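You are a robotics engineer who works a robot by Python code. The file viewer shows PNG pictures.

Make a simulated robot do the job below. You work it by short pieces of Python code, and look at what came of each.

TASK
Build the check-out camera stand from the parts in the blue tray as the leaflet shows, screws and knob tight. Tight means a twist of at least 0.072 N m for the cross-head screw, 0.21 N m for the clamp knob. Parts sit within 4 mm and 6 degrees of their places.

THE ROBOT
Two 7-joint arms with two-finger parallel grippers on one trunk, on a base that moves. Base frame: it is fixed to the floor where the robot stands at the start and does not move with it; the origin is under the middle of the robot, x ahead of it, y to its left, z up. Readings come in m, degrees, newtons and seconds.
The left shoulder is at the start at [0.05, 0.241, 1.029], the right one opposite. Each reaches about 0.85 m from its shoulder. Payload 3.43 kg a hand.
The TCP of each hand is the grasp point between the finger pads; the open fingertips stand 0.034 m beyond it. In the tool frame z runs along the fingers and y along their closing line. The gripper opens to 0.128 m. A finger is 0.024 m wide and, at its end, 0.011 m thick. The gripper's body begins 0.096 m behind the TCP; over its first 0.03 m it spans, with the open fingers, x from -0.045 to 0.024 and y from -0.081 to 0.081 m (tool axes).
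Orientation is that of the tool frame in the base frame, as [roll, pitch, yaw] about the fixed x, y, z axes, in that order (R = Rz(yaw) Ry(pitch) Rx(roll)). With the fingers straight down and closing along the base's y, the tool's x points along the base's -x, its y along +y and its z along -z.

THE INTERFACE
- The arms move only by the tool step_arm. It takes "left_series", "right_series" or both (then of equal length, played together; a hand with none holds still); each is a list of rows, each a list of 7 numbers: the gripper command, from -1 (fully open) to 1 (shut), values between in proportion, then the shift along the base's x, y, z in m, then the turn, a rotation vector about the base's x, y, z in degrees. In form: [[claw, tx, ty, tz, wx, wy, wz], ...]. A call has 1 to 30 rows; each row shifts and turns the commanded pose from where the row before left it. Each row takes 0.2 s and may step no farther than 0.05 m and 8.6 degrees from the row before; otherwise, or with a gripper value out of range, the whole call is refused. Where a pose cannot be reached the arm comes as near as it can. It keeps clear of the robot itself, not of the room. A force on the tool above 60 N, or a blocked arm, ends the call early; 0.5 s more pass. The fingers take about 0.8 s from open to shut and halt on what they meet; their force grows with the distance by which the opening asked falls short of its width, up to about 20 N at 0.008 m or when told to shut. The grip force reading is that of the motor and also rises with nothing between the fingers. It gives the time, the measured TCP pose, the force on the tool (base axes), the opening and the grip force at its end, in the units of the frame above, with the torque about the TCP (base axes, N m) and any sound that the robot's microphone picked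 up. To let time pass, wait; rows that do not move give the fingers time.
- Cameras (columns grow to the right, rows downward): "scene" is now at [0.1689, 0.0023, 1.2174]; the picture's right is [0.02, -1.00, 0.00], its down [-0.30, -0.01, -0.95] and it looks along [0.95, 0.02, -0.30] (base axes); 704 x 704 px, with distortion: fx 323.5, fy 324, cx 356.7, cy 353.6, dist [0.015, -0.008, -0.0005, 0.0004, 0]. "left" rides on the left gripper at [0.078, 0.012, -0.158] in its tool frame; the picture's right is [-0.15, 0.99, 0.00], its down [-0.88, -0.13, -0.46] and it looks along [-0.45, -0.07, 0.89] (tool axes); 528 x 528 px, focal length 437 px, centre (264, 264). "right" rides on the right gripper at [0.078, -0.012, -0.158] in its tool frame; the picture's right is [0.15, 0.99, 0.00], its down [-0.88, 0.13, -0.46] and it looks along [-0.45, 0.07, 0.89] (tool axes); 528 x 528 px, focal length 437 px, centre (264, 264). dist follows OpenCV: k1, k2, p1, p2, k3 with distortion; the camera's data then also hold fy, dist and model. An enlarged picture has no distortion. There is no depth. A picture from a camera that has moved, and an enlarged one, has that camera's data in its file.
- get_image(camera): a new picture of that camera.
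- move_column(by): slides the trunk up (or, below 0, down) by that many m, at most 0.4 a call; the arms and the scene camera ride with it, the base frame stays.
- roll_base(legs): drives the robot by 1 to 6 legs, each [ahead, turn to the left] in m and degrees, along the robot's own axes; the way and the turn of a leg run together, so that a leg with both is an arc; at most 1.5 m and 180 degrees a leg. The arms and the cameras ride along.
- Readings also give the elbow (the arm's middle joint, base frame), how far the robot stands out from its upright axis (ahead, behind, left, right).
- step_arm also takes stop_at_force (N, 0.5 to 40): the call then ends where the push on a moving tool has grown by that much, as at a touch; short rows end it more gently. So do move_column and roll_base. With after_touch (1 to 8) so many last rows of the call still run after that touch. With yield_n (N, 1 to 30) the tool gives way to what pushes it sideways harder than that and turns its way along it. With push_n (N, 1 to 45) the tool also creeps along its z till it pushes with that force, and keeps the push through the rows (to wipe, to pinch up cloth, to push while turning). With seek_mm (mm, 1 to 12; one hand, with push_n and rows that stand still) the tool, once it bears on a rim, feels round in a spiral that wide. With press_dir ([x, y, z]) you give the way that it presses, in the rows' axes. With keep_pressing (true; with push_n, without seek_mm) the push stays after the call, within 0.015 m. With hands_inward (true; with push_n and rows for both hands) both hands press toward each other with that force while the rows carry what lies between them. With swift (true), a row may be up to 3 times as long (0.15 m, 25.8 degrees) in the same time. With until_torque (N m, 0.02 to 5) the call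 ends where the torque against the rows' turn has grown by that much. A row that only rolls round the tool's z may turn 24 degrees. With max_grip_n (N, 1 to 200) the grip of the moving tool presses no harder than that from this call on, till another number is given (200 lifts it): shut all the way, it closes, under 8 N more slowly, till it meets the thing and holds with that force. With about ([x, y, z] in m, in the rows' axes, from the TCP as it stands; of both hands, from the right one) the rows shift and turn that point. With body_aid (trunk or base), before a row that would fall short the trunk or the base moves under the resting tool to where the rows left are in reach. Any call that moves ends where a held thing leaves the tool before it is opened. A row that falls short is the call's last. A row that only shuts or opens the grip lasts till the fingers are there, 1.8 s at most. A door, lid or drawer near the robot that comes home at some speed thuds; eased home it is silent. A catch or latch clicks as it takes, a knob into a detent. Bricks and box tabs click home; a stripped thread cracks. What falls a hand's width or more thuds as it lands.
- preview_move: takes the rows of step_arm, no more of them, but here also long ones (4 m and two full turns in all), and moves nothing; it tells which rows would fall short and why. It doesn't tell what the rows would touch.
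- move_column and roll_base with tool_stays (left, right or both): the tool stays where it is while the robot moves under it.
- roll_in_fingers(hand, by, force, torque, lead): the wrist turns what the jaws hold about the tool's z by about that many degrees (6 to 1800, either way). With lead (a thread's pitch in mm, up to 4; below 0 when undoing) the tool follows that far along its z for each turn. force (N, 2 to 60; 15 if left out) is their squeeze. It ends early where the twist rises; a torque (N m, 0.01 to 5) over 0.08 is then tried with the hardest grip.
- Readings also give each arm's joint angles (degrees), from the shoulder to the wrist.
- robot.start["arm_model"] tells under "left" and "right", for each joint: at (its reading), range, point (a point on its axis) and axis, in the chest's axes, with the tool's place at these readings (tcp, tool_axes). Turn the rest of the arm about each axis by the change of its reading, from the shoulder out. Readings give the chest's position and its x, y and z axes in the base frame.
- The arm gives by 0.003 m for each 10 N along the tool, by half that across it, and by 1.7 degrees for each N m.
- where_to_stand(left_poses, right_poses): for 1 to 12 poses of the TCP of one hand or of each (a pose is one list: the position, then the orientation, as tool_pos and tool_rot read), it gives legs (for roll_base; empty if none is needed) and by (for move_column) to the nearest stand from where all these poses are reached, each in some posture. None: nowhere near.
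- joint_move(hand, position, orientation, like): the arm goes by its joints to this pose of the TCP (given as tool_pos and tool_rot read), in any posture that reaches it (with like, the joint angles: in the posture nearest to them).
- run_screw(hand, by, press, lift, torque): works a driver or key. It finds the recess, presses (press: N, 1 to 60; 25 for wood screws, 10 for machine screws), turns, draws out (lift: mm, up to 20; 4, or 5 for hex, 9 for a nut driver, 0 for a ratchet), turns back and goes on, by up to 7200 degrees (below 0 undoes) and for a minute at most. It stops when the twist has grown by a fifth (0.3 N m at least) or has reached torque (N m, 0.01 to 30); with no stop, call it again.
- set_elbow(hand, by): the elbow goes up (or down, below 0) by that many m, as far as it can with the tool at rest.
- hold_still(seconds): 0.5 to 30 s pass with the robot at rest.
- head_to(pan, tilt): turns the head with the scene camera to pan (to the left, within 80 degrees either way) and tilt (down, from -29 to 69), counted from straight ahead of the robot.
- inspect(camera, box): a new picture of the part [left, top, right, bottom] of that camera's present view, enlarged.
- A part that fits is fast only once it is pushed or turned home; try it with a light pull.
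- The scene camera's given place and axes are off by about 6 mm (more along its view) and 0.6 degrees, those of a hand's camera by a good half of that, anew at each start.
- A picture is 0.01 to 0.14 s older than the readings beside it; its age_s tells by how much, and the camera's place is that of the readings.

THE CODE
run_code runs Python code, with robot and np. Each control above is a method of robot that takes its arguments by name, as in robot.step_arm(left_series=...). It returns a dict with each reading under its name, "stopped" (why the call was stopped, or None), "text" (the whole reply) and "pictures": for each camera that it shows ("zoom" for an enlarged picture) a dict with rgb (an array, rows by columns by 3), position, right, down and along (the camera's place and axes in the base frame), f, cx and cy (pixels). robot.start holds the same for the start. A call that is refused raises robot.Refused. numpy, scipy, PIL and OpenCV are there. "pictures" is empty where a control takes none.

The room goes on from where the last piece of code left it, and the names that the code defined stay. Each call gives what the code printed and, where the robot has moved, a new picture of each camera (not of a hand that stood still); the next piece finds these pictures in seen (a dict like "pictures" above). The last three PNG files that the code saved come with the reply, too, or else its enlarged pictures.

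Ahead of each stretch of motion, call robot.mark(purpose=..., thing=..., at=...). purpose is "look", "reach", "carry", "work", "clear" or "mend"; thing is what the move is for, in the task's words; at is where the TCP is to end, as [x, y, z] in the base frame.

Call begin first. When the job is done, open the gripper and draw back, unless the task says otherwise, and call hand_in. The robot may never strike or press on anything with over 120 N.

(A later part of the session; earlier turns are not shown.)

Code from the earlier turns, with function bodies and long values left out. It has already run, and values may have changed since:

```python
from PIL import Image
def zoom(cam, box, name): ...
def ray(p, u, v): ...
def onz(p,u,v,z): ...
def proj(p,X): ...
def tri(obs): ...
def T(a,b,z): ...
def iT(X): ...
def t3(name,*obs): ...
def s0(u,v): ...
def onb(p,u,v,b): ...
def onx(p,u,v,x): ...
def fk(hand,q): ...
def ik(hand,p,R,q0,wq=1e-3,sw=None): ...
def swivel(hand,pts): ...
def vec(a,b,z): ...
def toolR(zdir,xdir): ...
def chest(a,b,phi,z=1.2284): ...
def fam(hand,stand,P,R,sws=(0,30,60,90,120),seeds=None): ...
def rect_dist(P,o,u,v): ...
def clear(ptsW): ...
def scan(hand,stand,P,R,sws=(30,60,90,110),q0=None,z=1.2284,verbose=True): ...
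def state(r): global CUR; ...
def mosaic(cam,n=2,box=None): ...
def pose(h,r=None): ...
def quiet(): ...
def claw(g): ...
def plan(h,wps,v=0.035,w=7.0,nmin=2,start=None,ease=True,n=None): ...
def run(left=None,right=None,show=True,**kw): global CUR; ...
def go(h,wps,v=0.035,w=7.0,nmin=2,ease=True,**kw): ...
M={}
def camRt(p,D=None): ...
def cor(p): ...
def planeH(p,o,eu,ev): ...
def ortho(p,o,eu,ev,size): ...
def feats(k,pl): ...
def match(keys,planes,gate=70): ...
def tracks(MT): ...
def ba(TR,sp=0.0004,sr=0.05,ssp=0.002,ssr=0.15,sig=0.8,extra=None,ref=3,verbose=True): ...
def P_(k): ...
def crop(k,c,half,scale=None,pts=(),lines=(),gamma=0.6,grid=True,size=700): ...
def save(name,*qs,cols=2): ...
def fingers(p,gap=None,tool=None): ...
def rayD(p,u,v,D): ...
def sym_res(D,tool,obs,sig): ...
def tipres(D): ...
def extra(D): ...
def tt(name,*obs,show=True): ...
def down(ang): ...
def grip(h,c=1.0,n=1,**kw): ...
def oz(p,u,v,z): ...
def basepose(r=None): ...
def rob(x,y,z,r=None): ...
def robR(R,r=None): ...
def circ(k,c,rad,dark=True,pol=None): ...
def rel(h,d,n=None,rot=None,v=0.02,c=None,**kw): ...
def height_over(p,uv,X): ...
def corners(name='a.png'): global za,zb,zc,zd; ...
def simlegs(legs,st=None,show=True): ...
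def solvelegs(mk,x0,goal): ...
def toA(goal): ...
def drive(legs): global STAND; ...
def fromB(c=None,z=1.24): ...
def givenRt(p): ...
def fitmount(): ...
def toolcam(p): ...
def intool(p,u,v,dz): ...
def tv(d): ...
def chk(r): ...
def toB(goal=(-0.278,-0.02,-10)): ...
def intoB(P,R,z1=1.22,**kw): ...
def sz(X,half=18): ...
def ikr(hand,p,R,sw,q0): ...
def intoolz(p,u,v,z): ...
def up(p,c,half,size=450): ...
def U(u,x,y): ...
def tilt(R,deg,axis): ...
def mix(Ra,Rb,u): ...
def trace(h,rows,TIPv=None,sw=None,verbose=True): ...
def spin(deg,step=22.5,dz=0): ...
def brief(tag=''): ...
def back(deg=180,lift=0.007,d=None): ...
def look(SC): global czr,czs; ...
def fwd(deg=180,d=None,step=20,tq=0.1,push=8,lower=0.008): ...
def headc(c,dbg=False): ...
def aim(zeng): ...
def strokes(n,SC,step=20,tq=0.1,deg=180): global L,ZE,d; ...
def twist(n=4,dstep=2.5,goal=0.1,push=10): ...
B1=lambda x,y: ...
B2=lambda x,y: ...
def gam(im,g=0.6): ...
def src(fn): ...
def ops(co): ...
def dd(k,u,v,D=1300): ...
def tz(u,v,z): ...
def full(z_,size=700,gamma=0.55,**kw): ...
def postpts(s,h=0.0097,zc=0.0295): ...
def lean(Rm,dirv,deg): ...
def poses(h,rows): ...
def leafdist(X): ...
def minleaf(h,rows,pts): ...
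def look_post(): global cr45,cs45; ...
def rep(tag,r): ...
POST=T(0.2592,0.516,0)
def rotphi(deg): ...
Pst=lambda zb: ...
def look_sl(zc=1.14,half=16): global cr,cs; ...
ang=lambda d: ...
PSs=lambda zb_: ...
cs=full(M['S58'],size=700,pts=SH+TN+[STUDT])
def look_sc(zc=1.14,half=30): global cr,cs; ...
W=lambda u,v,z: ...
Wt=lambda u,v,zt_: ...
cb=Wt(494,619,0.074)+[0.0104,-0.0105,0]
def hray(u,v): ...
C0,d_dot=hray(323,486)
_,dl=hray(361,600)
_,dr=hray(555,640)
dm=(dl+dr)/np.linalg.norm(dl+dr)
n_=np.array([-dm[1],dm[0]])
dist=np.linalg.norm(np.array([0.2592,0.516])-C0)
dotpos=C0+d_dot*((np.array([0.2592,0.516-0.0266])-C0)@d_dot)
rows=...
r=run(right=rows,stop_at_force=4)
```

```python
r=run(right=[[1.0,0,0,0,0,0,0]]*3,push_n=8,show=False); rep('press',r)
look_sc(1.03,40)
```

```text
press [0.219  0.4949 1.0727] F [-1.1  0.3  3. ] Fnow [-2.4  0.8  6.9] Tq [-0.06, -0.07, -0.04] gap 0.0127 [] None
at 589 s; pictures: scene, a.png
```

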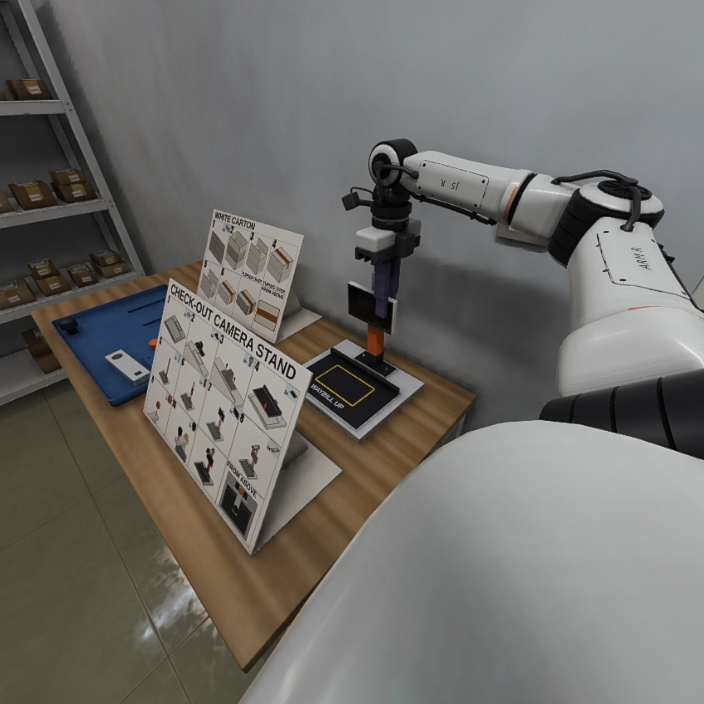

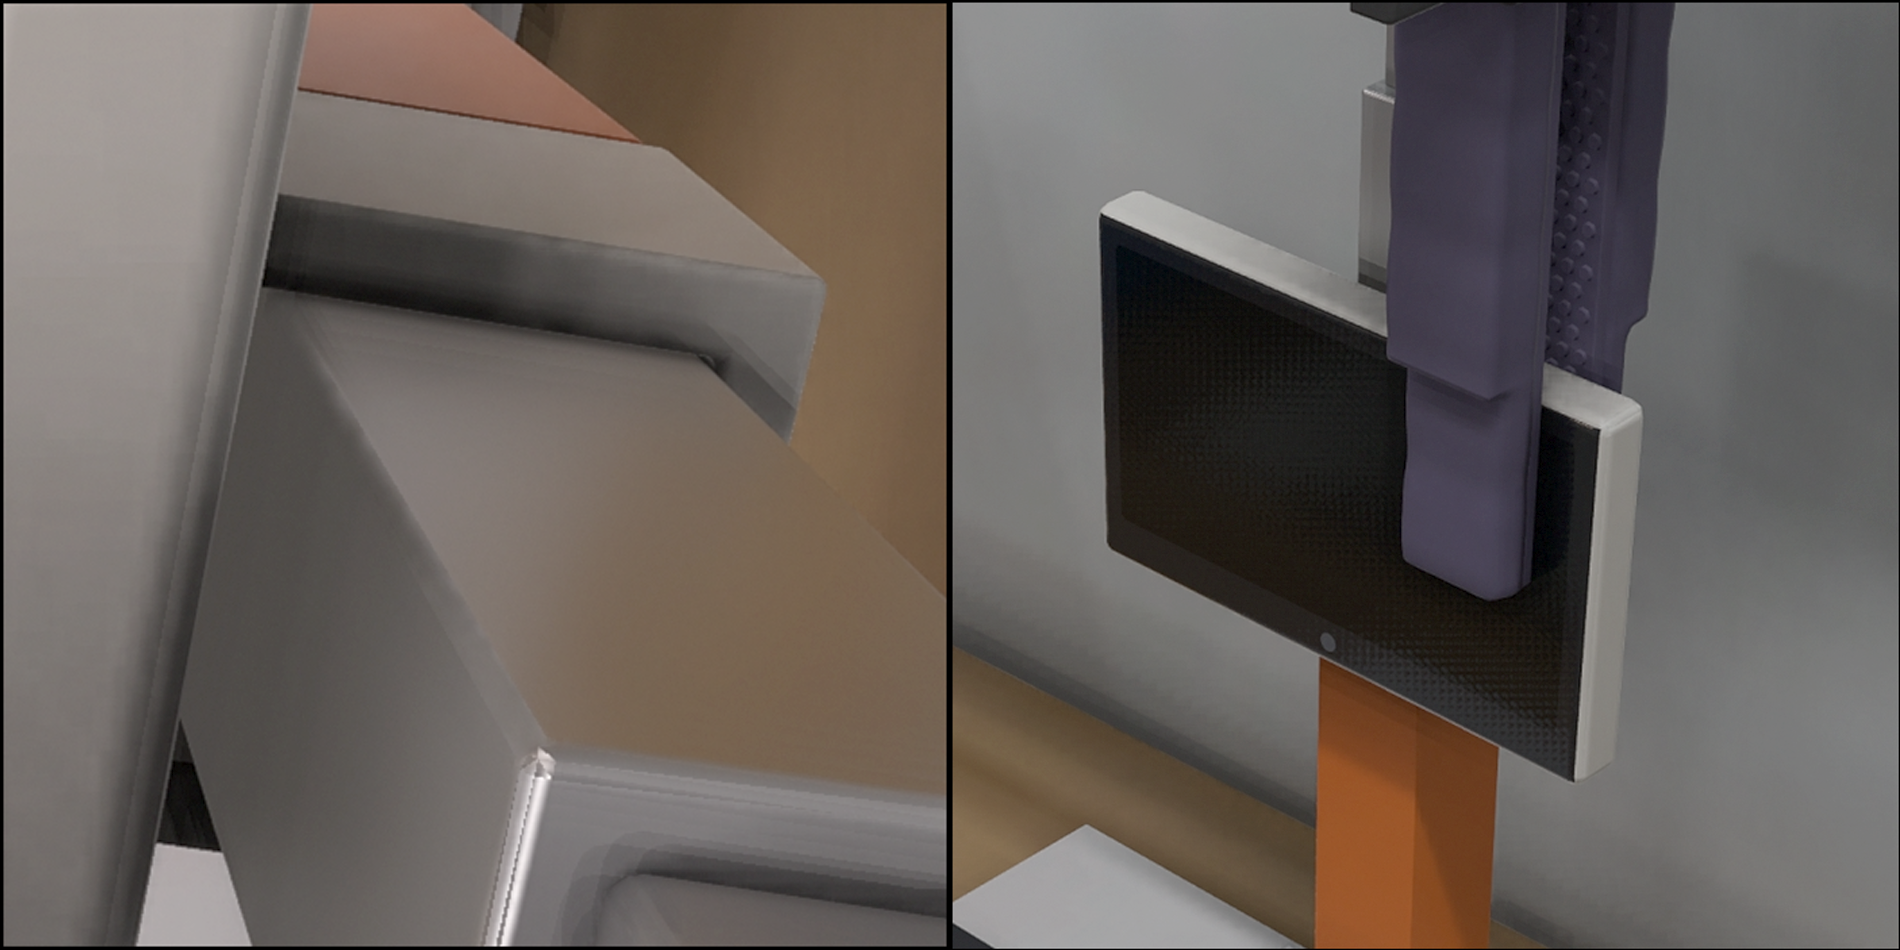

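```python
g2=claw(0.028); g4=claw(0.058)
Pcar=rob(0.40,-0.2,1.24); Rcar=down(45)
robot.mark(purpose='clear',thing='screen',at=list(Pcar))
r=run(right=[[1.0,*vec(0.0003,0,0.003),0,0,0],[g2,0,0,0.001,0,0,0]],show=False); rep('open',r)
assert r['right_finger_gap']>0.024
p,R=pose('right')
wps=[(p+vec(-0.002,0,0.06),R,g2),(p+vec(-0.012,-0.04,0.115),R,g2),(T(0.19,0.31,1.225),down(70),g4),(Pcar,Rcar,g4)]
rows=plan('right',wps,v=0.036,w=7.5); print(len(rows),minleaf('right',rows,[(0,0,0.034)])); trace('right',rows)
pv=robot.preview_move(right_series=rows)['text']; print(pv[:300])
assert 'every row is in reach' in pv
r=chk(run(right=rows))
M['S59']=sz(POST+vec(0,0,1.02),60); Image.fromarray(gam(M['S59']['rgb'])).save('a.png')
for st_ in ((0.40,-0.325,30),(0.33,-0.325,20),(0.45,-0.325,35)):
    print(st_); scan('right',st_,T(0.651,0.098,0.89),down(84.7),sws=(90,110,130),q0=[120,50,-130,90,-70,70,20])
```

```text
open [0.2196 0.4957 1.0728] F [ 0.6 -0.4 -0.6] Fnow [ 0.6 -0.4 -0.6] Tq [0.01, 0.03, -0.01] gap 0.0275 [] None
16 0.07823780494663
2 [0.21 0.48 1.15] [ 153.   75. -140.   75.  -79.  105.    6.] err 0 0 elb [-0.08  0.49  1.31] clr [0.216 0.407 0.059] tip 
5 [0.2 0.4 1.2] [ 155.   70. -135.   85.  -73.  109.   13.] err 0 0 elb [-0.07  0.48  1.33] clr [0.218 0.468 0.069] tip 
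8 [0.19 0.3  1.23] [ 144.   65. -117.   93.  -67.  111.   17.] err 0 0 elb [-0.04  0.46  1.35] clr [0.212 0.528 0.089] tip 
11 [0.17 0.2  1.23] [130.  56. -98.  99. -63. 111.  24.] err 0 0 elb [0.   0.43 1.35] clr [0.198 0.555 0.123] tip 
14 [0.15 0.11 1.24] [121.  44. -84.  99. -62. 112.  28.] err 0 0 elb [0.05 0.37 1.35] clr [0.178 0.535 0.178] tip 
15 [0.15 0.1  1.24] [120.  43. -83.  99. -62. 112.  28.] err 0 0 elb [0.06 0.36 1.35] clr [0.175 0.534 0.185] tip 
every row is in reach
t 593.7 stop None | base [-0.278 -0.017] phi -10.3 out [0.485, 0.28, 0.587, 0.5] cz 1.232
 left: tcp [ 0.0884 -0.3439  1.2287] rot [-179.7  -45.1  -32.7] gap 0.0454 gf 0.0 F [-0.6  0.3 -0.2] q [ 122.   70. -100.   95.  -38.   86.  -58.] elb [-0.22 -0.57  1.29]
 right: tcp [0.1503 0.1042 1.2393] rot [-179.9    0.2   92.2] gap 0.0576 gf 0.0 F [-0.3 -0.3  0.5] q [ 136.   41. -105.   98.  -54.  101.   21.] elb [0.02 0.36 1.41]
 >> right joints allow a turn about the tool's z of: [170.0, -200.0]
 >> stops so far: 1
(0.4, -0.325, 30)
   sw 90 [  75.   53.  -90.  108. -102.   81.   21.] err 0.0 0.0 elbow [0.38 0.21 1.18] clr [-0.     0.313  0.338]
   sw 110 [  99.   48. -121.  108.  -92.   65.   23.] err 0.0 0.0 elbow [0.4  0.21 1.25] clr [0.048 0.337 0.34 ]
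   sw 130 [ 115.   37. -144.  108.  -79.   49.   21.] err 0.0 0.0 elbow [0.44 0.18 1.32] clr [0.084 0.36  0.366]
(0.33, -0.325, 20)
   sw 90 [  73.   57.  -87.  103. -102.   81.   21.] err 0.0 0.0 elbow [0.38 0.21 1.18] clr [-0.001  0.311  0.335]
   sw 110 [  99.   53. -121.  103.  -90.   66.   23.] err 0.0 0.0 elbow [0.4  0.21 1.25] clr [0.046 0.336 0.338]
   sw 130 [ 116.   42. -146.  103.  -76.   50.   21.] err 0.0 0.0 elbow [0.43 0.18 1.32] clr [0.082 0.36  0.366]
(0.45, -0.325, 35)
   sw 90 [  75.   53.  -91.  113. -104.   82.   20.] err 0.0 0.0 elbow [0.37 0.21 1.17] clr [0.    0.316 0.342]
   sw 110 [ 100.   49. -122.  113.  -94.   65.   23.] err 0.0 0.0 elbow [0.4  0.21 1.25] clr [0.049 0.339 0.341]
   sw 130 [ 116.   37. -145.  113.  -82.   48.   22.] err 0.0 0.0 elbow [0.44 0.18 1.32] clr [0.085 0.36  0.365]
at 594 s; pictures: scene, right, a.png
```

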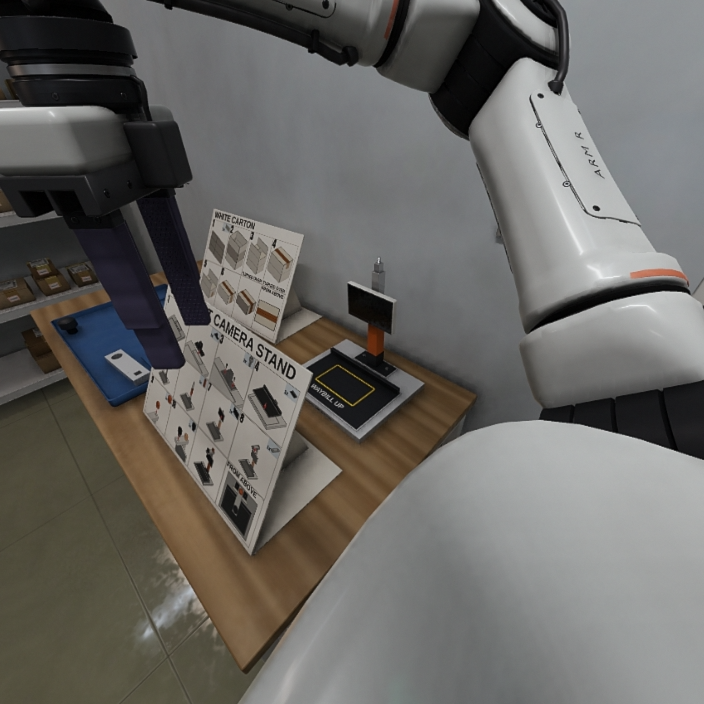

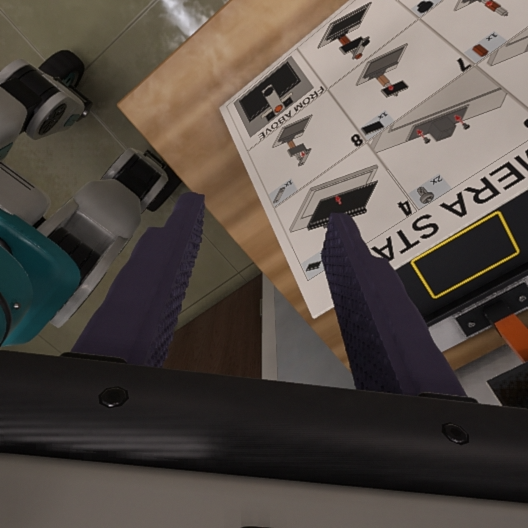

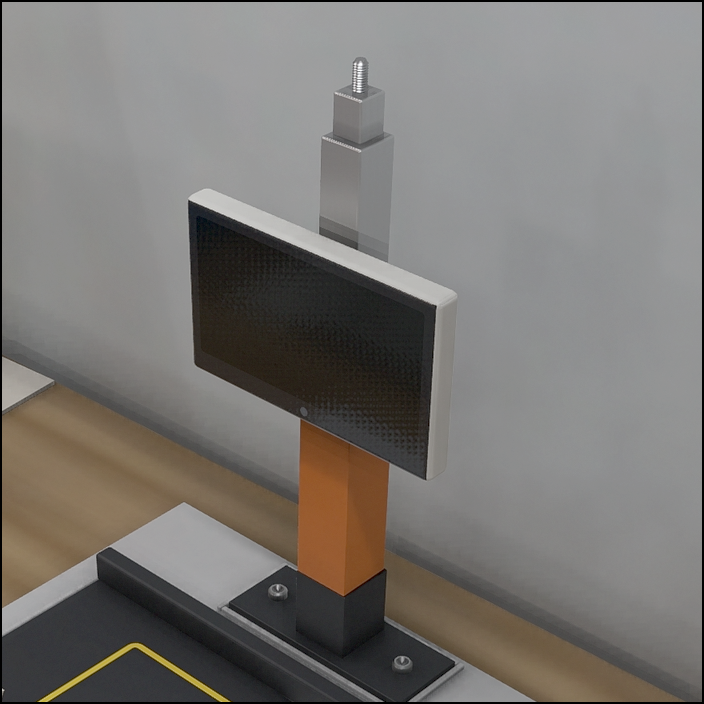

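```python
for st_ in ((0.20,-0.45,0),(0.25,-0.47,0),(0.25,-0.44,5)):
    print(st_); scan('right',st_,T(0.651,0.098,0.89),down(84.7),sws=(75,90,110,130),q0=[120,50,-130,90,-70,70,20])
ph=basepose()[2]
legs=solvelegs(lambda x:[[-0.1,80+ph],[x[0],0],[x[1],-80-x[2]]],[0.1,0.7,0],(0.23,-0.45,0))
```

```text
(0.2, -0.45, 0)
   sw 75 [  41.   66.  -38.   73. -109.   90.   -7.] err 0.0 0.0 elbow [0.35 0.07 1.13] clr [0.071 0.36  0.465]
   sw 90 [ 60.  71. -68.  73. -97.  81.  -5.] err 0.0 0.0 elbow [0.36 0.08 1.18] clr [0.077 0.36  0.465]
   sw 110 [  96.   71. -118.   73.  -81.   69.   -5.] err 0.0 0.0 elbow [0.37 0.08 1.23] clr [0.089 0.36  0.465]
   sw 126 [ 113.   64. -147.   72.  -67.   60.   -9.] err 0.3 0.3 elbow [0.39 0.07 1.27] clr [0.102 0.359 0.465]
(0.25, -0.47, 0)
   sw 75 [  18.   70.  -15.   81. -109.   91.   -9.] err 0.0 0.0 elbow [0.35 0.06 1.13] clr [0.073 0.36  0.465]
   sw 90 [ 36.  79. -44.  81. -98.  81.  -6.] err 0.0 0.0 elbow [0.36 0.07 1.18] clr [0.079 0.36  0.465]
   sw 110 [ 107.   79. -129.   81.  -83.   68.   -6.] err 0.0 0.0 elbow [0.37 0.07 1.24] clr [0.092 0.36  0.465]
   sw 118 [ 119.   75. -147.   79.  -76.   64.   -8.] err 1.0 1.1 elbow [0.39 0.07 1.26] clr [0.099 0.358 0.464]
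(0.25, -0.44, 5)
   sw 75 [  37.   66.  -37.   83. -109.   91.   -3.] err 0.0 0.0 elbow [0.35 0.09 1.13] clr [0.058 0.358 0.458]
   sw 90 [ 59.  72. -68.  83. -98.  81.  -1.] err 0.0 0.0 elbow [0.35 0.1  1.18] clr [0.068 0.36  0.447]
   sw 110 [ 100.   71. -122.   83.  -83.   68.   -1.] err 0.0 0.0 elbow [0.37 0.1  1.24] clr [0.084 0.36  0.447]
   sw 123 [ 115.   64. -147.   82.  -72.   59.   -3.] err 0.4 0.4 elbow [0.39 0.09 1.28] clr [0.096 0.359 0.458]
[[-0.1, 69.7], [0.0218, 0.0], [0.8082, -80.0]]
  -> -0.344 0.05 -80.0 min dist 0.298
  -> -0.34 0.028 -80.0 min dist 0.298
  -> 0.23 -0.45 -0.0 min dist 0.298
at 594 s; pictures: none, as the robot has not moved
```

```python
def toG(goal=(0.22,-0.45,0)):
    ph=basepose()[2]
    return solvelegs(lambda x:[[x[0],80+ph],[x[1],-80-x[2]]],[-0.1,0.8,0],goal)
legs=toG()
robot.mark(purpose='reach',thing='arm',at=list(T(0.651,0.098,0.89)))
r=drive(legs)
M['S60']=sz(T(0.71,0.11,0.87),55); cs=full(M['S60'],size=1100)
save('a.png',cs,cols=1)
```

```text
[[0.1424, 69.7], [0.5717, -80.0]]
  -> -0.183 -0.112 -80.0 min dist 0.224
  -> 0.22 -0.45 -0.0 min dist 0.224
t 597.9 stop stopped in leg 1: the robot was blocked (the scanner: something stands in the base's way); the commanded pose is now the measured one | base [-0.257 -0.026] phi -21.8 out [0.485, 0.28, 0.587, 0.5] cz 1.2326
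 left: tcp [ 0.0405 -0.4152  1.2284] rot [-179.7  -45.1  -21.2] gap 0.0454 gf 0.0 F [-0.1 -0.   0. ] q [ 121.   70. -100.   95.  -38.   86.  -58.] elb [-0.31 -0.57  1.29]
 right: tcp [0.1897 0.0091 1.2391] rot [-179.9    0.2  103.5] gap 0.0576 gf 0.1 F [0.3 0.4 0. ] q [ 136.   42. -105.   98.  -54.  101.   21.] elb [0.11 0.29 1.41]
 >> stops so far: 2
 >> stopped in leg 1: the robot was blocked (the scanner: something stands in the base's way); the commanded pose is now the measured one
Traceback (most recent call last):
  File "code185", line 6, in <module>
    r=drive(legs)
  File "code41", line 8, in drive
    if r['stopped']: raise RuntimeError(r['stopped'])
                     ^^^^^^^^^^^^^^^^^^^^^^^^^^^^^^^^
RuntimeError: stopped in leg 1: the robot was blocked (the scanner: something stands in the base's way); the commanded pose is now the measured one
at 598 s; pictures: scene, right, left
```

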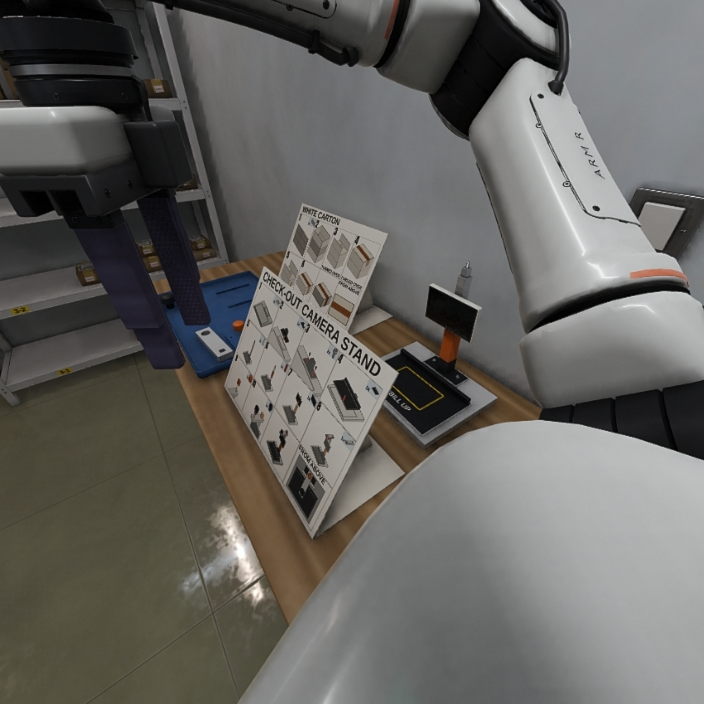

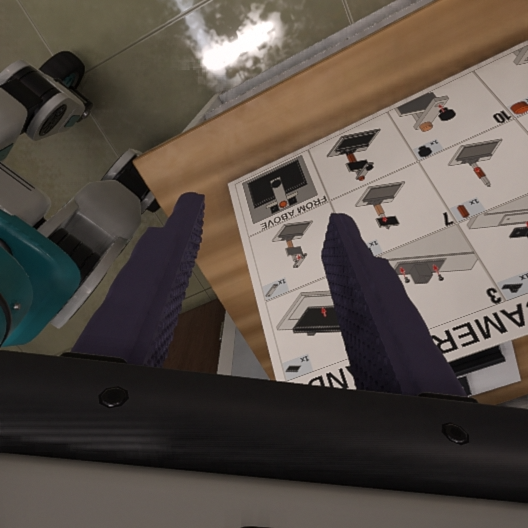

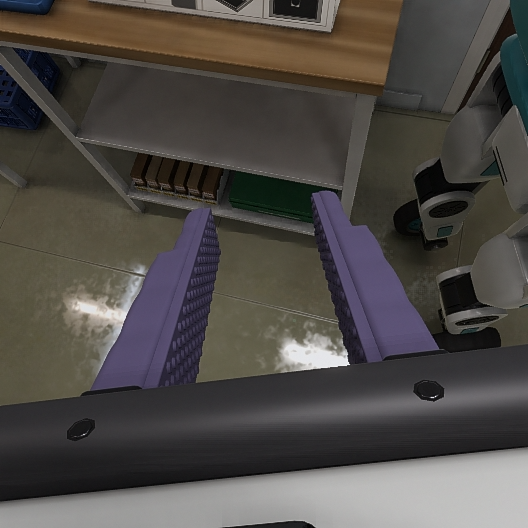

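```python
def toG(goal=(0.22,-0.45,0),back=-0.1):
    ph=basepose()[2]
    return solvelegs(lambda x:[[back,80+ph],[x[0],0],[x[1],-80-x[2]]],[0.05,0.8,0],goal)
legs=toG(back=-0.13)
after_first=simlegs(legs[:1],show=False)
md=simlegs(legs[1:],st=after_first[:3],show=False)[3]; print('clearance after backing',md)
assert md>0.31 and legs[1][0]>-0.02
robot.mark(purpose='mend',thing='arm',at=list(T(0.651,0.098,0.89)))
r=drive(legs)
M['S60']=sz(T(0.71,0.11,0.87),55); cs=full(M['S60'],size=1100)
save('a.png',cs,cols=1)
```

```text
[[-0.13, 58.2], [0.0654, 0.0], [0.7716, -80.0]]
  -> -0.336 0.071 -80.0 min dist 0.278
  -> -0.324 0.007 -80.0 min dist 0.278
  -> 0.22 -0.45 -0.0 min dist 0.278
clearance after backing 0.3237538047164566
t 605.7 stop None | base [ 0.218 -0.449] phi -0.7 out [0.485, 0.28, 0.587, 0.5] cz 1.2318
 left: tcp [ 0.6351 -0.7064  1.227 ] rot [-179.7  -45.2  -42.2] gap 0.0454 gf 0.0 F [ 0.7 -0.8  0. ] q [121.  70. -99.  95. -38.  86. -58.] elb [ 0.37 -0.98  1.29]
 right: tcp [ 0.6207 -0.2555  1.2391] rot [-179.9    0.1   82.5] gap 0.0576 gf 0.1 F [ 0.3 -0.4  0.1] q [ 136.   42. -105.   99.  -54.  101.   22.] elb [ 0.45 -0.02  1.4 ]
 >> stops so far: 2
 >> cut short: leg 3
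at 606 s; pictures: scene, right, left, a.png
```

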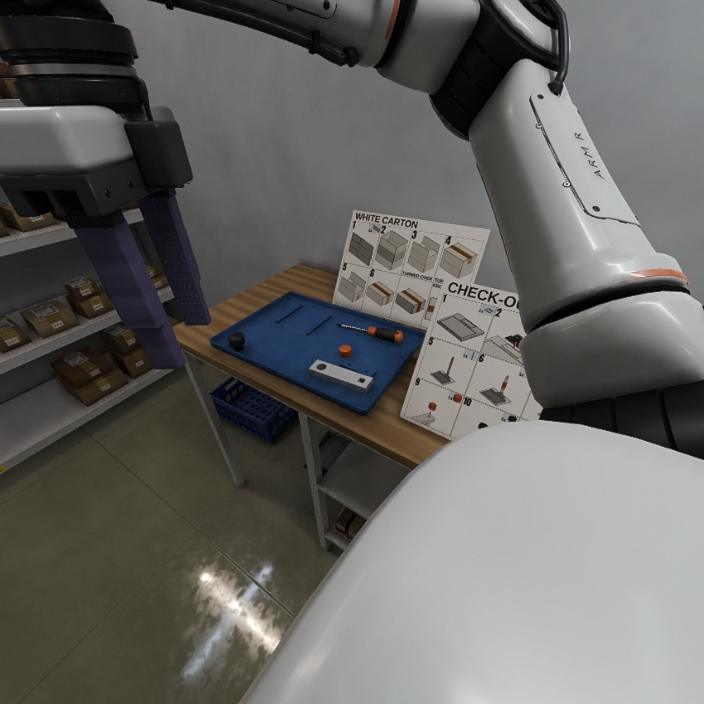

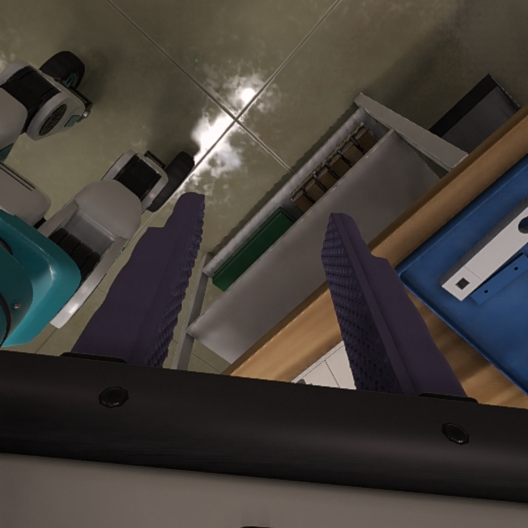

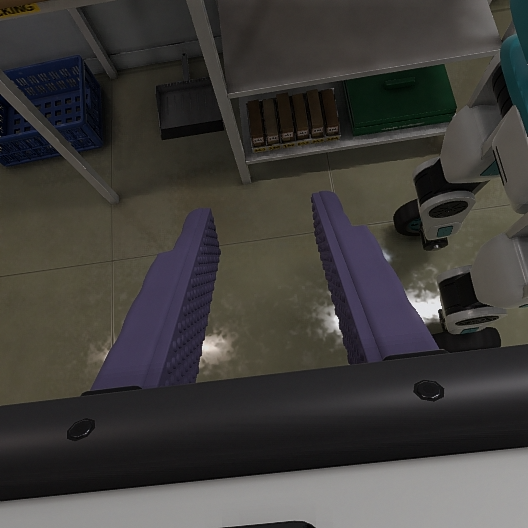

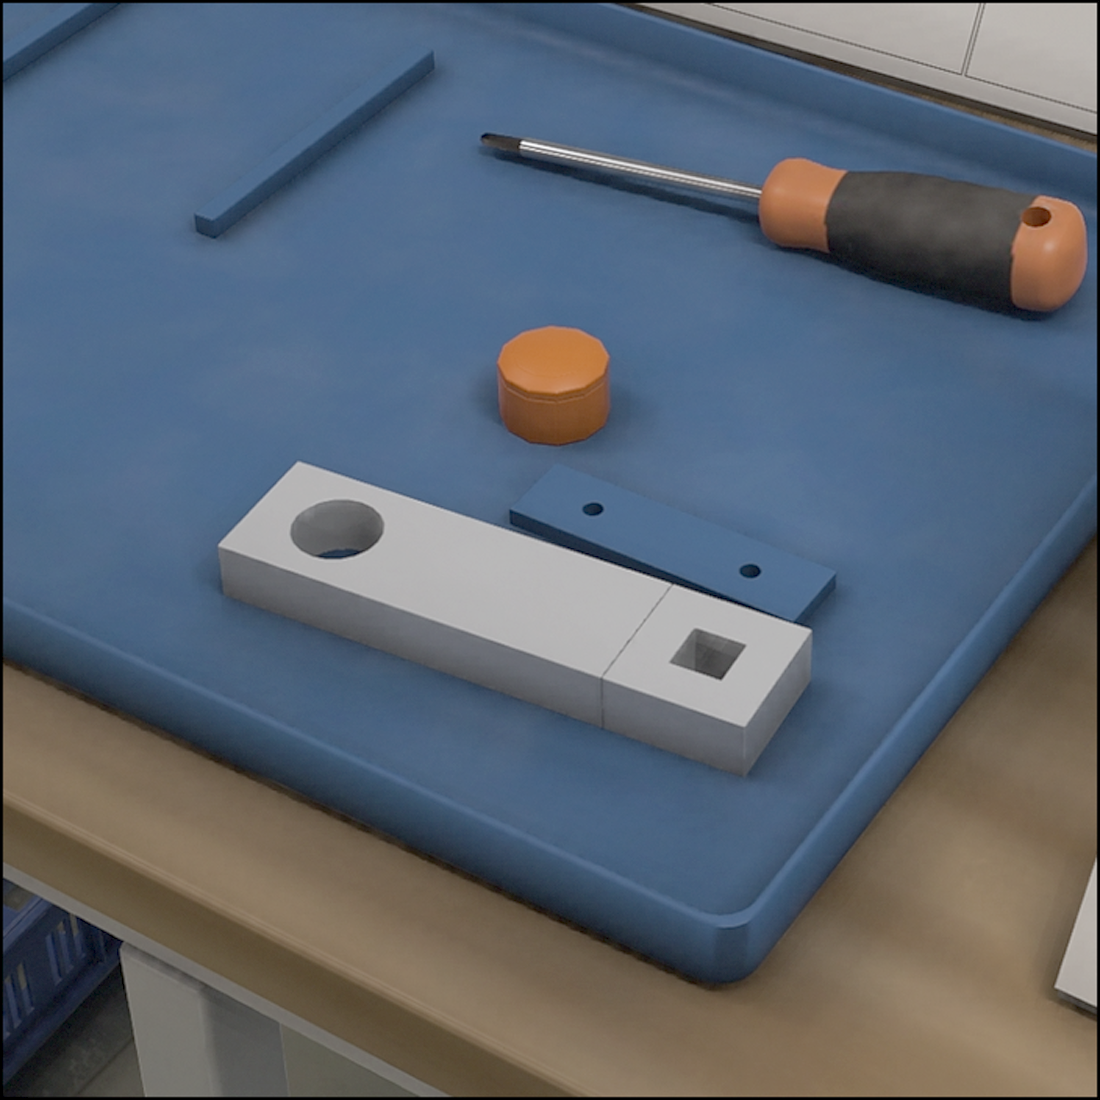

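```python
AR={}
AR['+a-b']=tt('arm +a-b',(cs,218,546),dd('S37',672,779),dd('R37',761,277),dd('S36',840,766,1400))
AR['+a+b']=tt('arm +a+b',(cs,298,461),dd('S37',705,701),dd('R37',723,351),dd('S36',835,685,1400))
AR['-a+b']=tt('arm -a+b',(cs,811,629),dd('S37',1119,945),dd('R37',433,203),dd('S36',1178,656,1400))
AR['-a-b']=tt('arm -a-b',(cs,745,726),dd('S37',1102,1043),dd('R37',465,119),dd('S36',1198,734,1400))
tt('sq hole',(cs,708,654),dd('S37',1051,958),dd('R37',487,182),dd('S36',1144,698,1400))
tt('round hole',(cs,337,529),dd('S37',749,775),dd('R37',696,291),dd('S36',895,720,1400))
tt('arm bottom',(cs,745,774),dd('S36',1193,752,1400))
BL=[tt('block +a-b',(cs,510,511),dd('S37',836,747),dd('R37',606,334),dd('S36',949,649,1400)),
    tt('block -a-b',dd('S37',1072,899),dd('R37',451,237),dd('S36',1143,647,1400)),
    tt('block -a+b',(cs,836,572),dd('S37',1087,856),dd('R37',429,277),dd('S36',1137,604,1400))]
KN=tt('knob top',(cs,554,358),dd('S37',853,629),dd('R37',588,439),dd('S36',912,548,1400))
```

```text
arm +a-b       [0.7835 0.0621 0.8704] [0.88 1.18 1.62 0.87]
arm +a+b       [0.7883 0.1011 0.8709] [0.88 1.27 1.58 0.67]
arm -a+b       [0.6354 0.1201 0.8711] [0.83 1.62 1.79 0.54]
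arm -a-b       [0.6306 0.0813 0.8711] [0.56 1.3  1.66 0.48]
sq hole        [0.6522 0.0983 0.8708] [0.95 1.38 1.95 0.54]
round hole     [0.7612 0.0848 0.8706] [1.11 1.47 2.02 0.6 ]
arm bottom     [0.6303 0.0805 0.8559] [0.41 0.41]
block +a-b     [0.7373 0.129  0.8574] [1.03 1.73 2.71 0.83]
block -a-b     [0.6481 0.132  0.8588] [1.75 1.58 0.43]
block -a+b     [0.6488 0.154  0.8596] [0.35 1.92 2.15 1.26]
knob top       [0.7561 0.176  0.872 ] [1.12 2.06 2.03 0.7 ]
at 606 s; pictures: none, as the robot has not moved
```

```python
adir=vec(np.cos(np.radians(-7.1)),np.sin(np.radians(-7.1)),0)
RAg=down(82.9); PAg=T(0.6522,0.0983,0.8952)+adir*0.004
PAa=PAg+vec(0,0,0.035)
p,R=pose('right')
wps=[(T(0.65,-0.04,1.12),down(72),g4),(PAa+vec(0,-0.006,0.04),RAg,g4),(PAa,RAg,g4)]
rows=plan('right',wps,v=0.04,w=8); print(len(rows),minleaf('right',rows,[(-0.045,0.08,-0.1),(-0.045,0.0,-0.15),(0,0,0.034)])); trace('right',rows)
pv=robot.preview_move(right_series=rows)['text']; print(pv[:300])
assert 'every row is in reach' in pv
robot.mark(purpose='reach',thing='arm',at=list(PAg))
r=run(right=rows)
M['R61']=mosaic('right',2,[140,20,400,280]); cr=full(M['R61'],size=1200,pts=list(AR.values())+BL)
save('a.png',cr,cols=1)
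```

```text
15 0.09640250868593436
2 [ 0.63 -0.18  1.2 ] [ 141.   52. -120.  103.  -58.   97.   16.] err 0 0 elb [0.41 0.02 1.39] clr [0.276 0.562 0.526] tip 
5 [ 0.64 -0.08  1.14] [ 147.   61. -137.  101.  -65.   92.    9.] err 0 0 elb [0.38 0.05 1.36] clr [0.238 0.533 0.495] tip 
8 [ 0.65 -0.    1.08] [ 146.   68. -146.   95.  -72.   86.    3.] err 0 0 elb [0.36 0.07 1.33] clr [0.198 0.501 0.475] tip 
11 [0.66 0.07 0.99] [ 130.   74. -140.   86.  -79.   80.   -2.] err 0 0 elb [0.36 0.09 1.28] clr [0.147 0.436 0.463] tip 
14 [0.66 0.1  0.93] [ 104.   76. -120.   79.  -83.   75.   -5.] err 0 0 elb [0.37 0.09 1.24] clr [0.102 0.38  0.461] tip 
every row is in reach
t 609.1 stop None | base [ 0.218 -0.449] phi -0.7 out [0.531, 0.28, 0.587, 0.62] cz 1.2305
 left: tcp [ 0.6353 -0.7063  1.227 ] rot [-179.7  -45.2  -42.2] gap 0.0454 gf 0.1 F [ 0.5 -0.3  0.3] q [121.  70. -99.  95. -38.  86. -58.] elb [ 0.37 -0.98  1.29]
 right: tcp [0.6569 0.0987 0.9342] rot [-179.9    0.1   54.1] gap 0.0576 gf 0.1 F [0.6 0.  0.3] q [ 108.   76. -124.   79.  -82.   74.   -6.] elb [0.37 0.09 1.25]
 >> right joints allow a turn about the tool's z of: [180.0, -160.0]
 >> stops so far: 2
at 609 s; pictures: scene, right, a.png
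```

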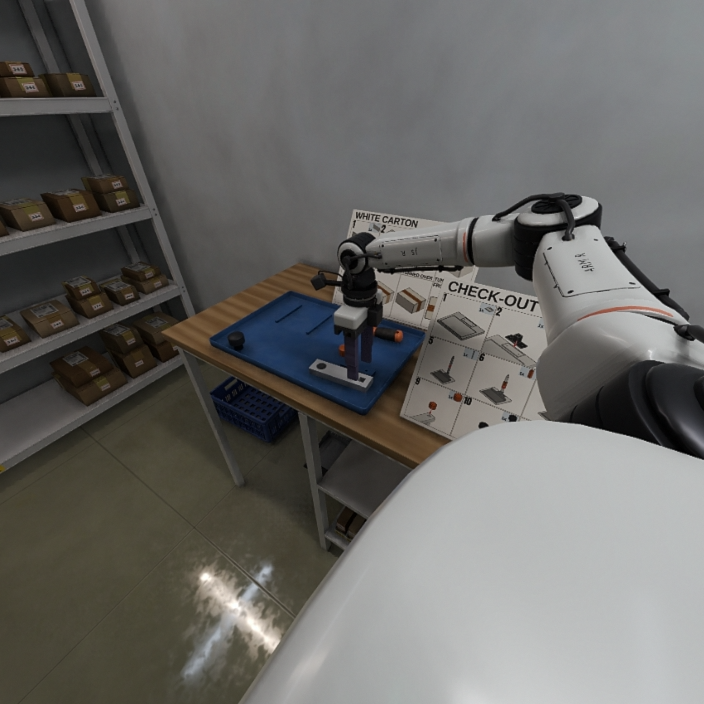

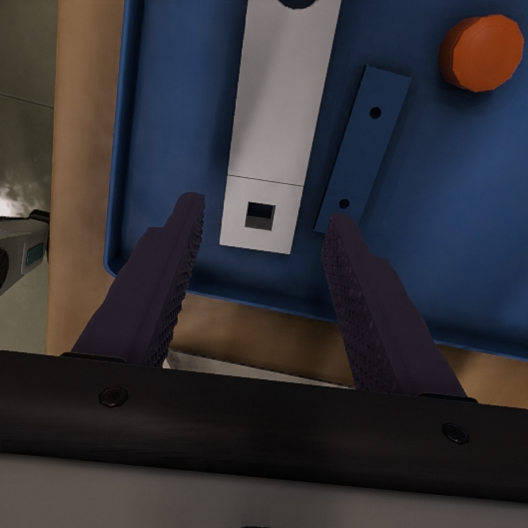

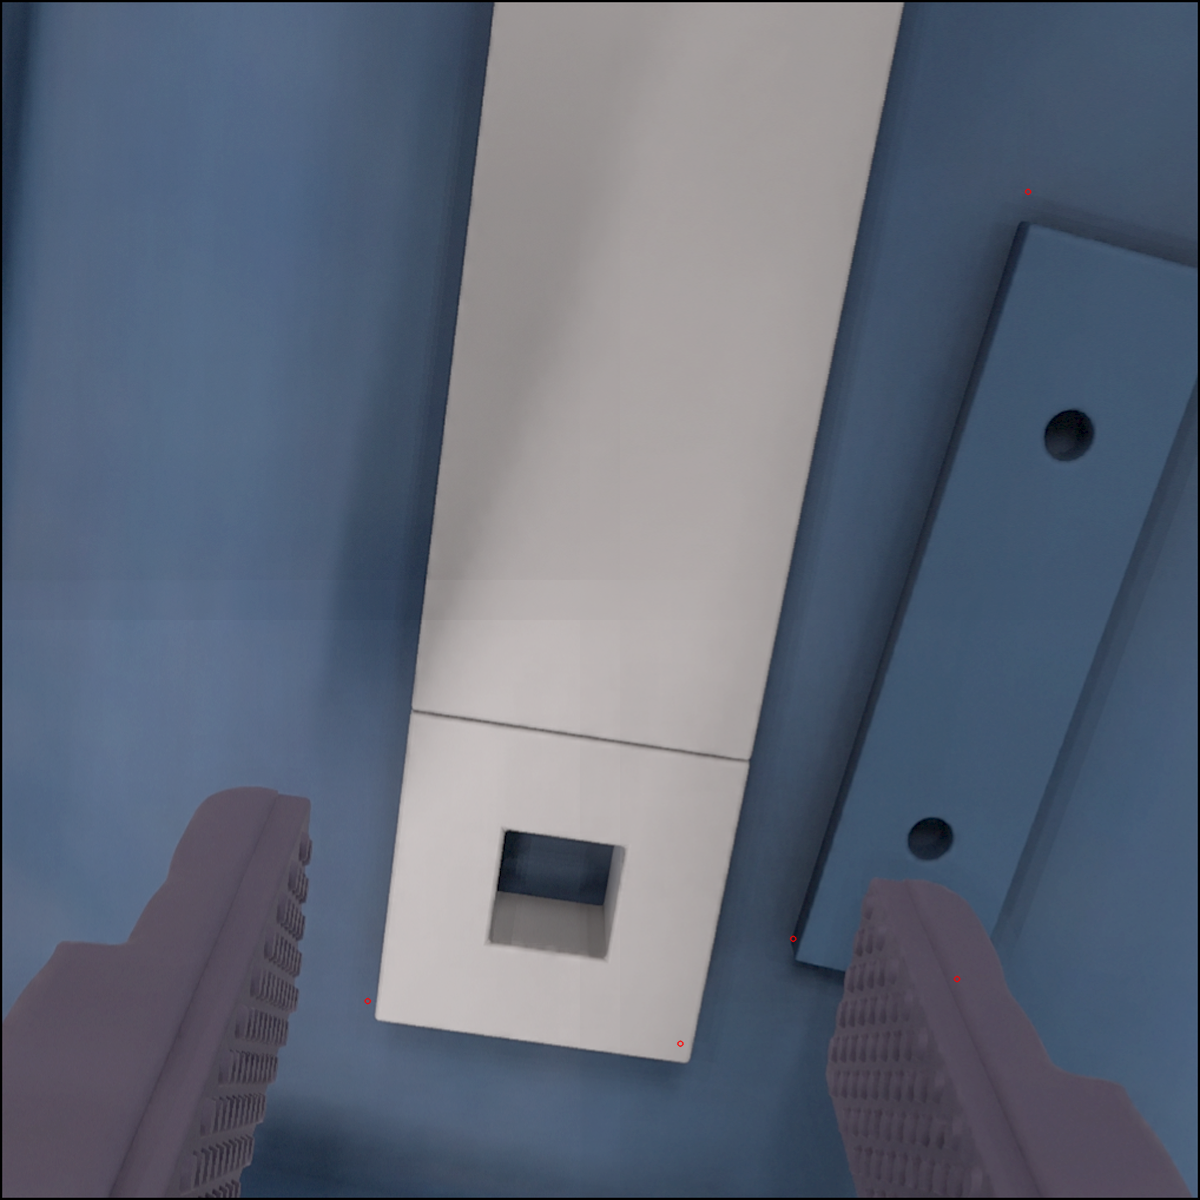

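```python
p,R=pose('right'); zt=p[2]-0.871
for nm_,uv_ in dict(l0=(494,5),l1=(412,710),l2=(375,1020),r0=(902,5),r1=(750,760),r2=(690,1063)).items(): print(nm_,intoolz(cr,*uv_,zt))
hs=[intoolz(cr,*uv_,zt) for uv_ in ((504,829),(626,846),(608,959),(488,942))]; print(np.array(hs),np.mean(hs,0))
print('block',intoolz(cr,798,961,p[2]-0.860),intoolz(cr,1030,222,p[2]-0.860))
for zz_ in (0.014,0.016,0.018): print(zz_,intoolz(cr,603,906,zt+zz_))
M['R61k']=mosaic('right',1,[430,5,528,103]); ck=full(M['R61k'],size=800); save('a.png',ck,cols=1)
```

```text
l0 [ 0.085  -0.0211  0.0632]
l1 [ 0.0134 -0.0211  0.0632]
l2 [-0.0264 -0.0213  0.0632]
r0 [0.091  0.0188 0.0632]
r1 [0.0133 0.0185 0.0632]
r2 [-0.0265  0.0186  0.0632]
[[ 0.0007 -0.0087  0.0632]
 [ 0.0007  0.0059  0.0632]
 [-0.014   0.0061  0.0632]
 [-0.0139 -0.0087  0.0632]] [-0.0066 -0.0014  0.0632]
block [-0.0152  0.0313  0.0742] [0.0737 0.0387 0.0742]
0.014 [-0.0126  0.0055  0.0772]
0.016 [-0.0134  0.0057  0.0792]
0.018 [-0.0141  0.0058  0.0812]
at 609 s; pictures: a.png
```

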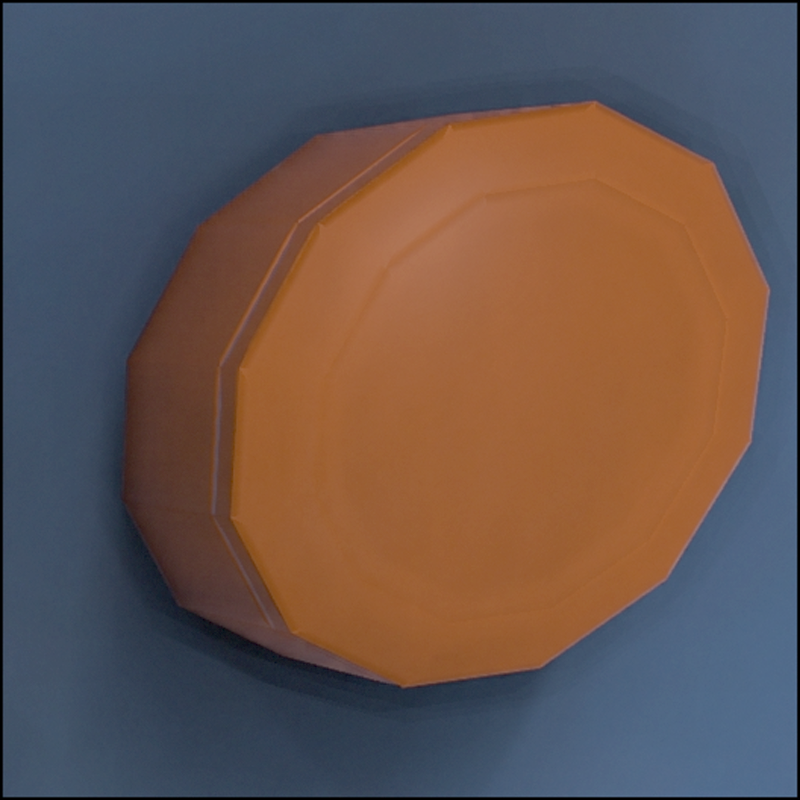

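```python
d=R[:,0]*(-0.0026)+R[:,1]*(-0.0013); g5=claw(0.049)
rows=[[g5,*(d+vec(0,0,-0.012)),0,0,0],[g5,0,0,-0.014,0,0,0],[g5,0,0,-0.007,0,0,0]]
r=run(right=rows,show=False); rep('down',r)
dz=0.8948-r['right_tool_pos'][2]; print(dz)
r=run(right=[[g5,0,0,dz/3,0,0,0]]*3,stop_at_force=3,show=False); rep('low',r)
M['S62']=sz(T(0.655,0.098,0.875),22); cs=full(M['S62'],size=900)
M['R62']=mosaic('right',2,[170,140,370,340]); cr=full(M['R62'],size=900)
save('a.png',cr,cs,cols=2)
```

```text
down [0.655  0.0973 0.8997] F [-0.4 -0.  -1.2] Fnow [-0.4 -0.  -1.2] Tq [0.0, 0.01, 0.01] gap 0.0488 [] None
-0.0049000000000000155
low [0.6538 0.0974 0.8941] F [0.1 0.1 0.2] Fnow [0.1 0.1 0.2] Tq [-0.01, -0.03, 0.02] gap 0.0488 [] None
at 611 s; pictures: scene, right, a.png
```

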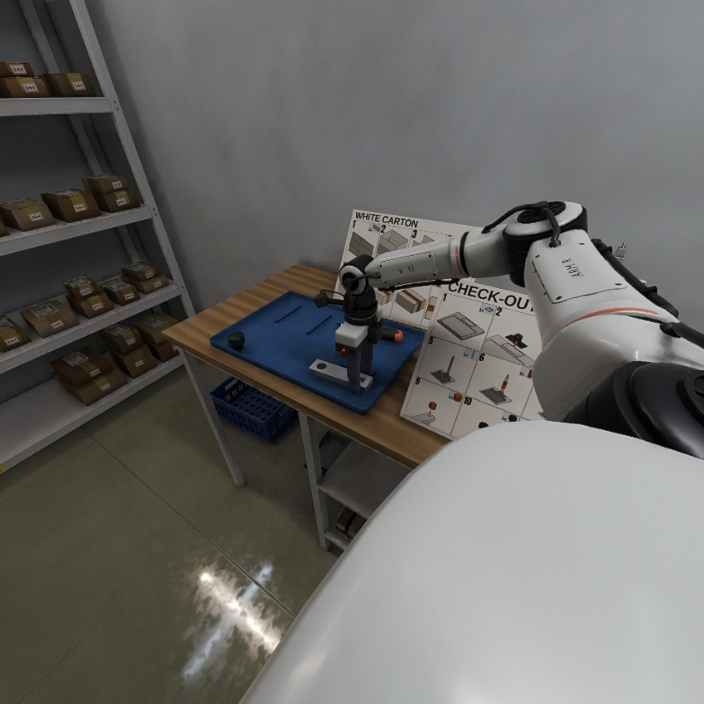

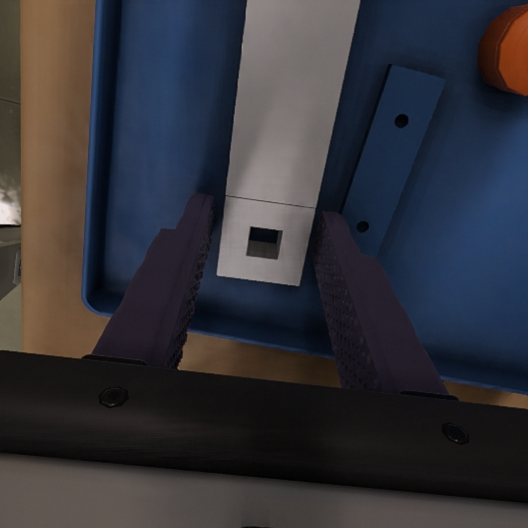

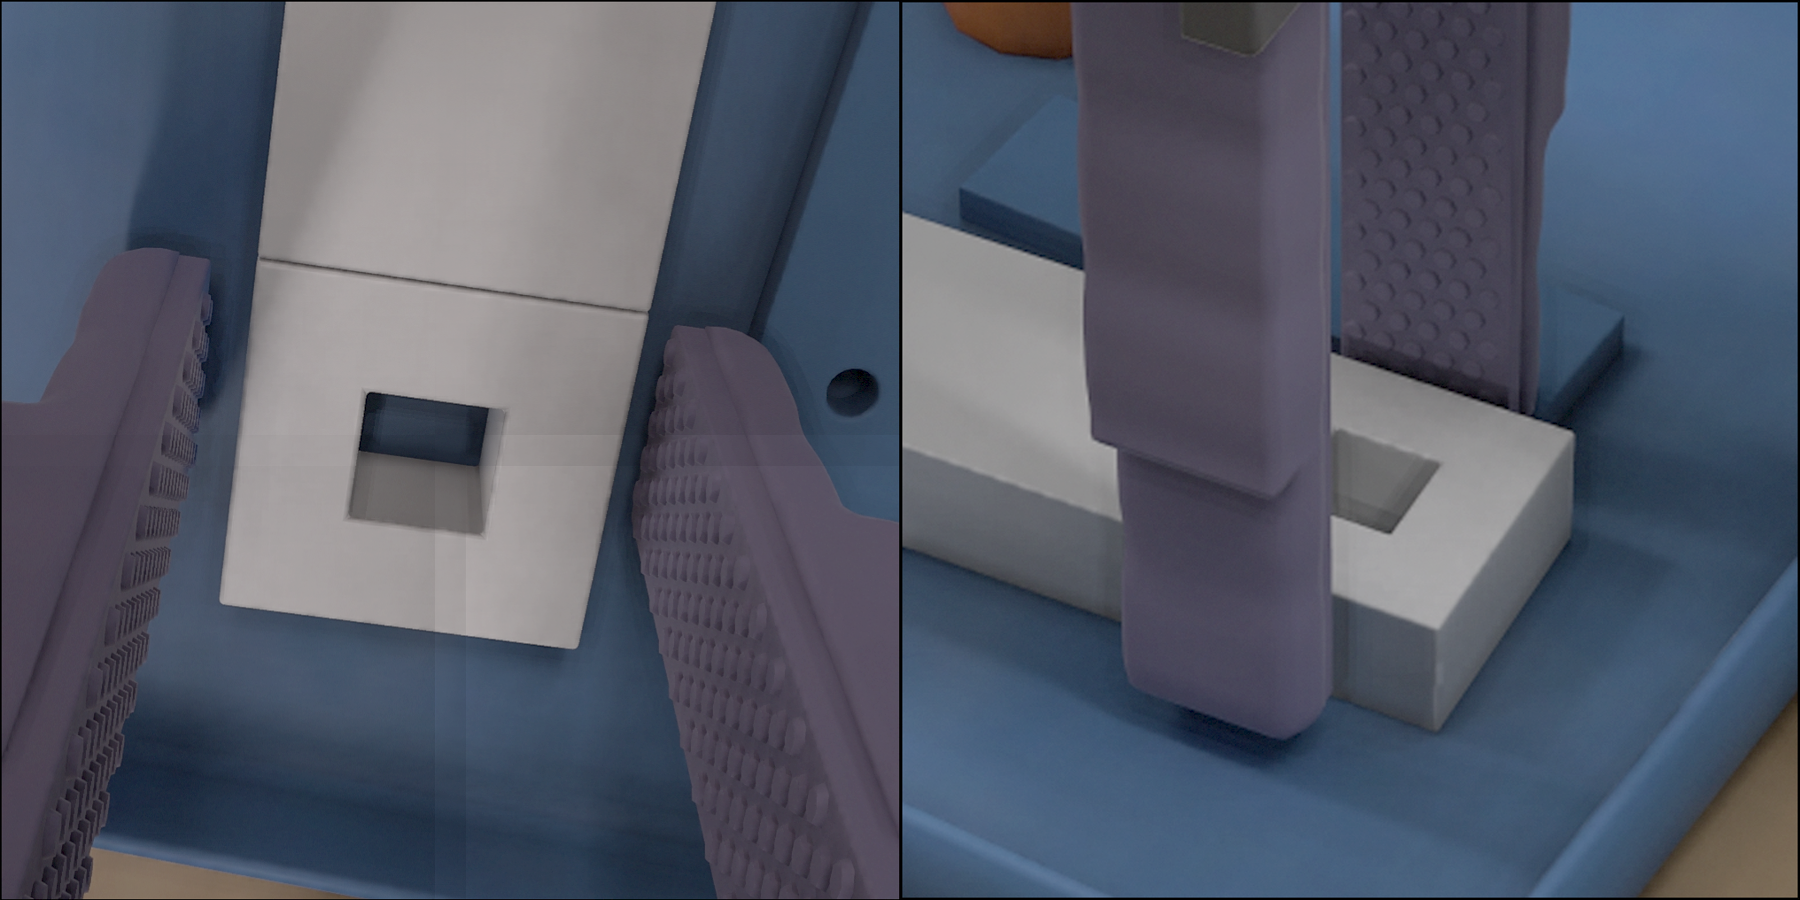

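```python
r=grip('right',1.0)
pg,Rg=pose('right')
M['R63']=mosaic('right',2,[170,0,400,330]); cr=full(M['R63'],size=900); CR63=cr
robot.mark(purpose='carry',thing='arm',at=list(POST+vec(0,-0.004,1.154)))
r=rel('right',vec(0,0,0.03),n=4); rep('lift',r)
M['R64']=mosaic('right',2,[170,0,400,330]); cr2=full(M['R64'],size=900)
save('a.png',cr,cr2,cols=2)
```

```text
t 612.4 stop None | base [ 0.218 -0.449] phi -0.7 out [0.529, 0.28, 0.587, 0.619] cz 1.2305
 left: tcp [ 0.6353 -0.7062  1.2269] rot [-179.7  -45.2  -42.2] gap 0.0454 gf 0.0 F [-0.4  0.3  0.5] q [121.  70. -99.  95. -38.  86. -58.] elb [ 0.37 -0.98  1.29]
 right: tcp [0.6538 0.0974 0.8941] rot [-179.9    0.1   54. ] gap 0.0395 gf 19.9 F [0.5 0.8 1.3] q [ 102.   74. -125.   78.  -81.   68.   -6.] elb [0.38 0.08 1.24]
 >> left_mean force: [0.13, 0.14, -0.23]
 >> right_mean force: [0.08, 0.01, 0.03]
 >> right joints allow a turn about the tool's z of: [180.0, -160.0]
 >> stops so far: 2
t 613.6 stop None | base [ 0.218 -0.449] phi -0.7 out [0.528, 0.28, 0.587, 0.619] cz 1.2305
 left: tcp [ 0.6353 -0.7062  1.2269] rot [-179.7  -45.2  -42.2] gap 0.0454 gf 0.1 F [ 0.1  0.3 -0.5] q [121.  70. -99.  95. -38.  86. -58.] elb [ 0.37 -0.98  1.29]
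 right: tcp [0.6538 0.0966 0.9253] rot [180.    0.1  54. ] gap 0.0395 gf 19.8 F [ 0.5 -0.2 -1.2] q [ 106.   76. -123.   79.  -83.   74.   -5.] elb [0.36 0.09 1.25]
 >> right joints allow a turn about the tool's z of: [170.0, -160.0]
 >> stops so far: 2
lift [0.6538 0.0966 0.9253] F [ 0.5 -0.2 -1.2] Fnow [ 0.5 -0.2 -1.2] Tq [-0.01, 0.04, 0.01] gap 0.0395 [] None
at 614 s; pictures: scene, right, a.png
```

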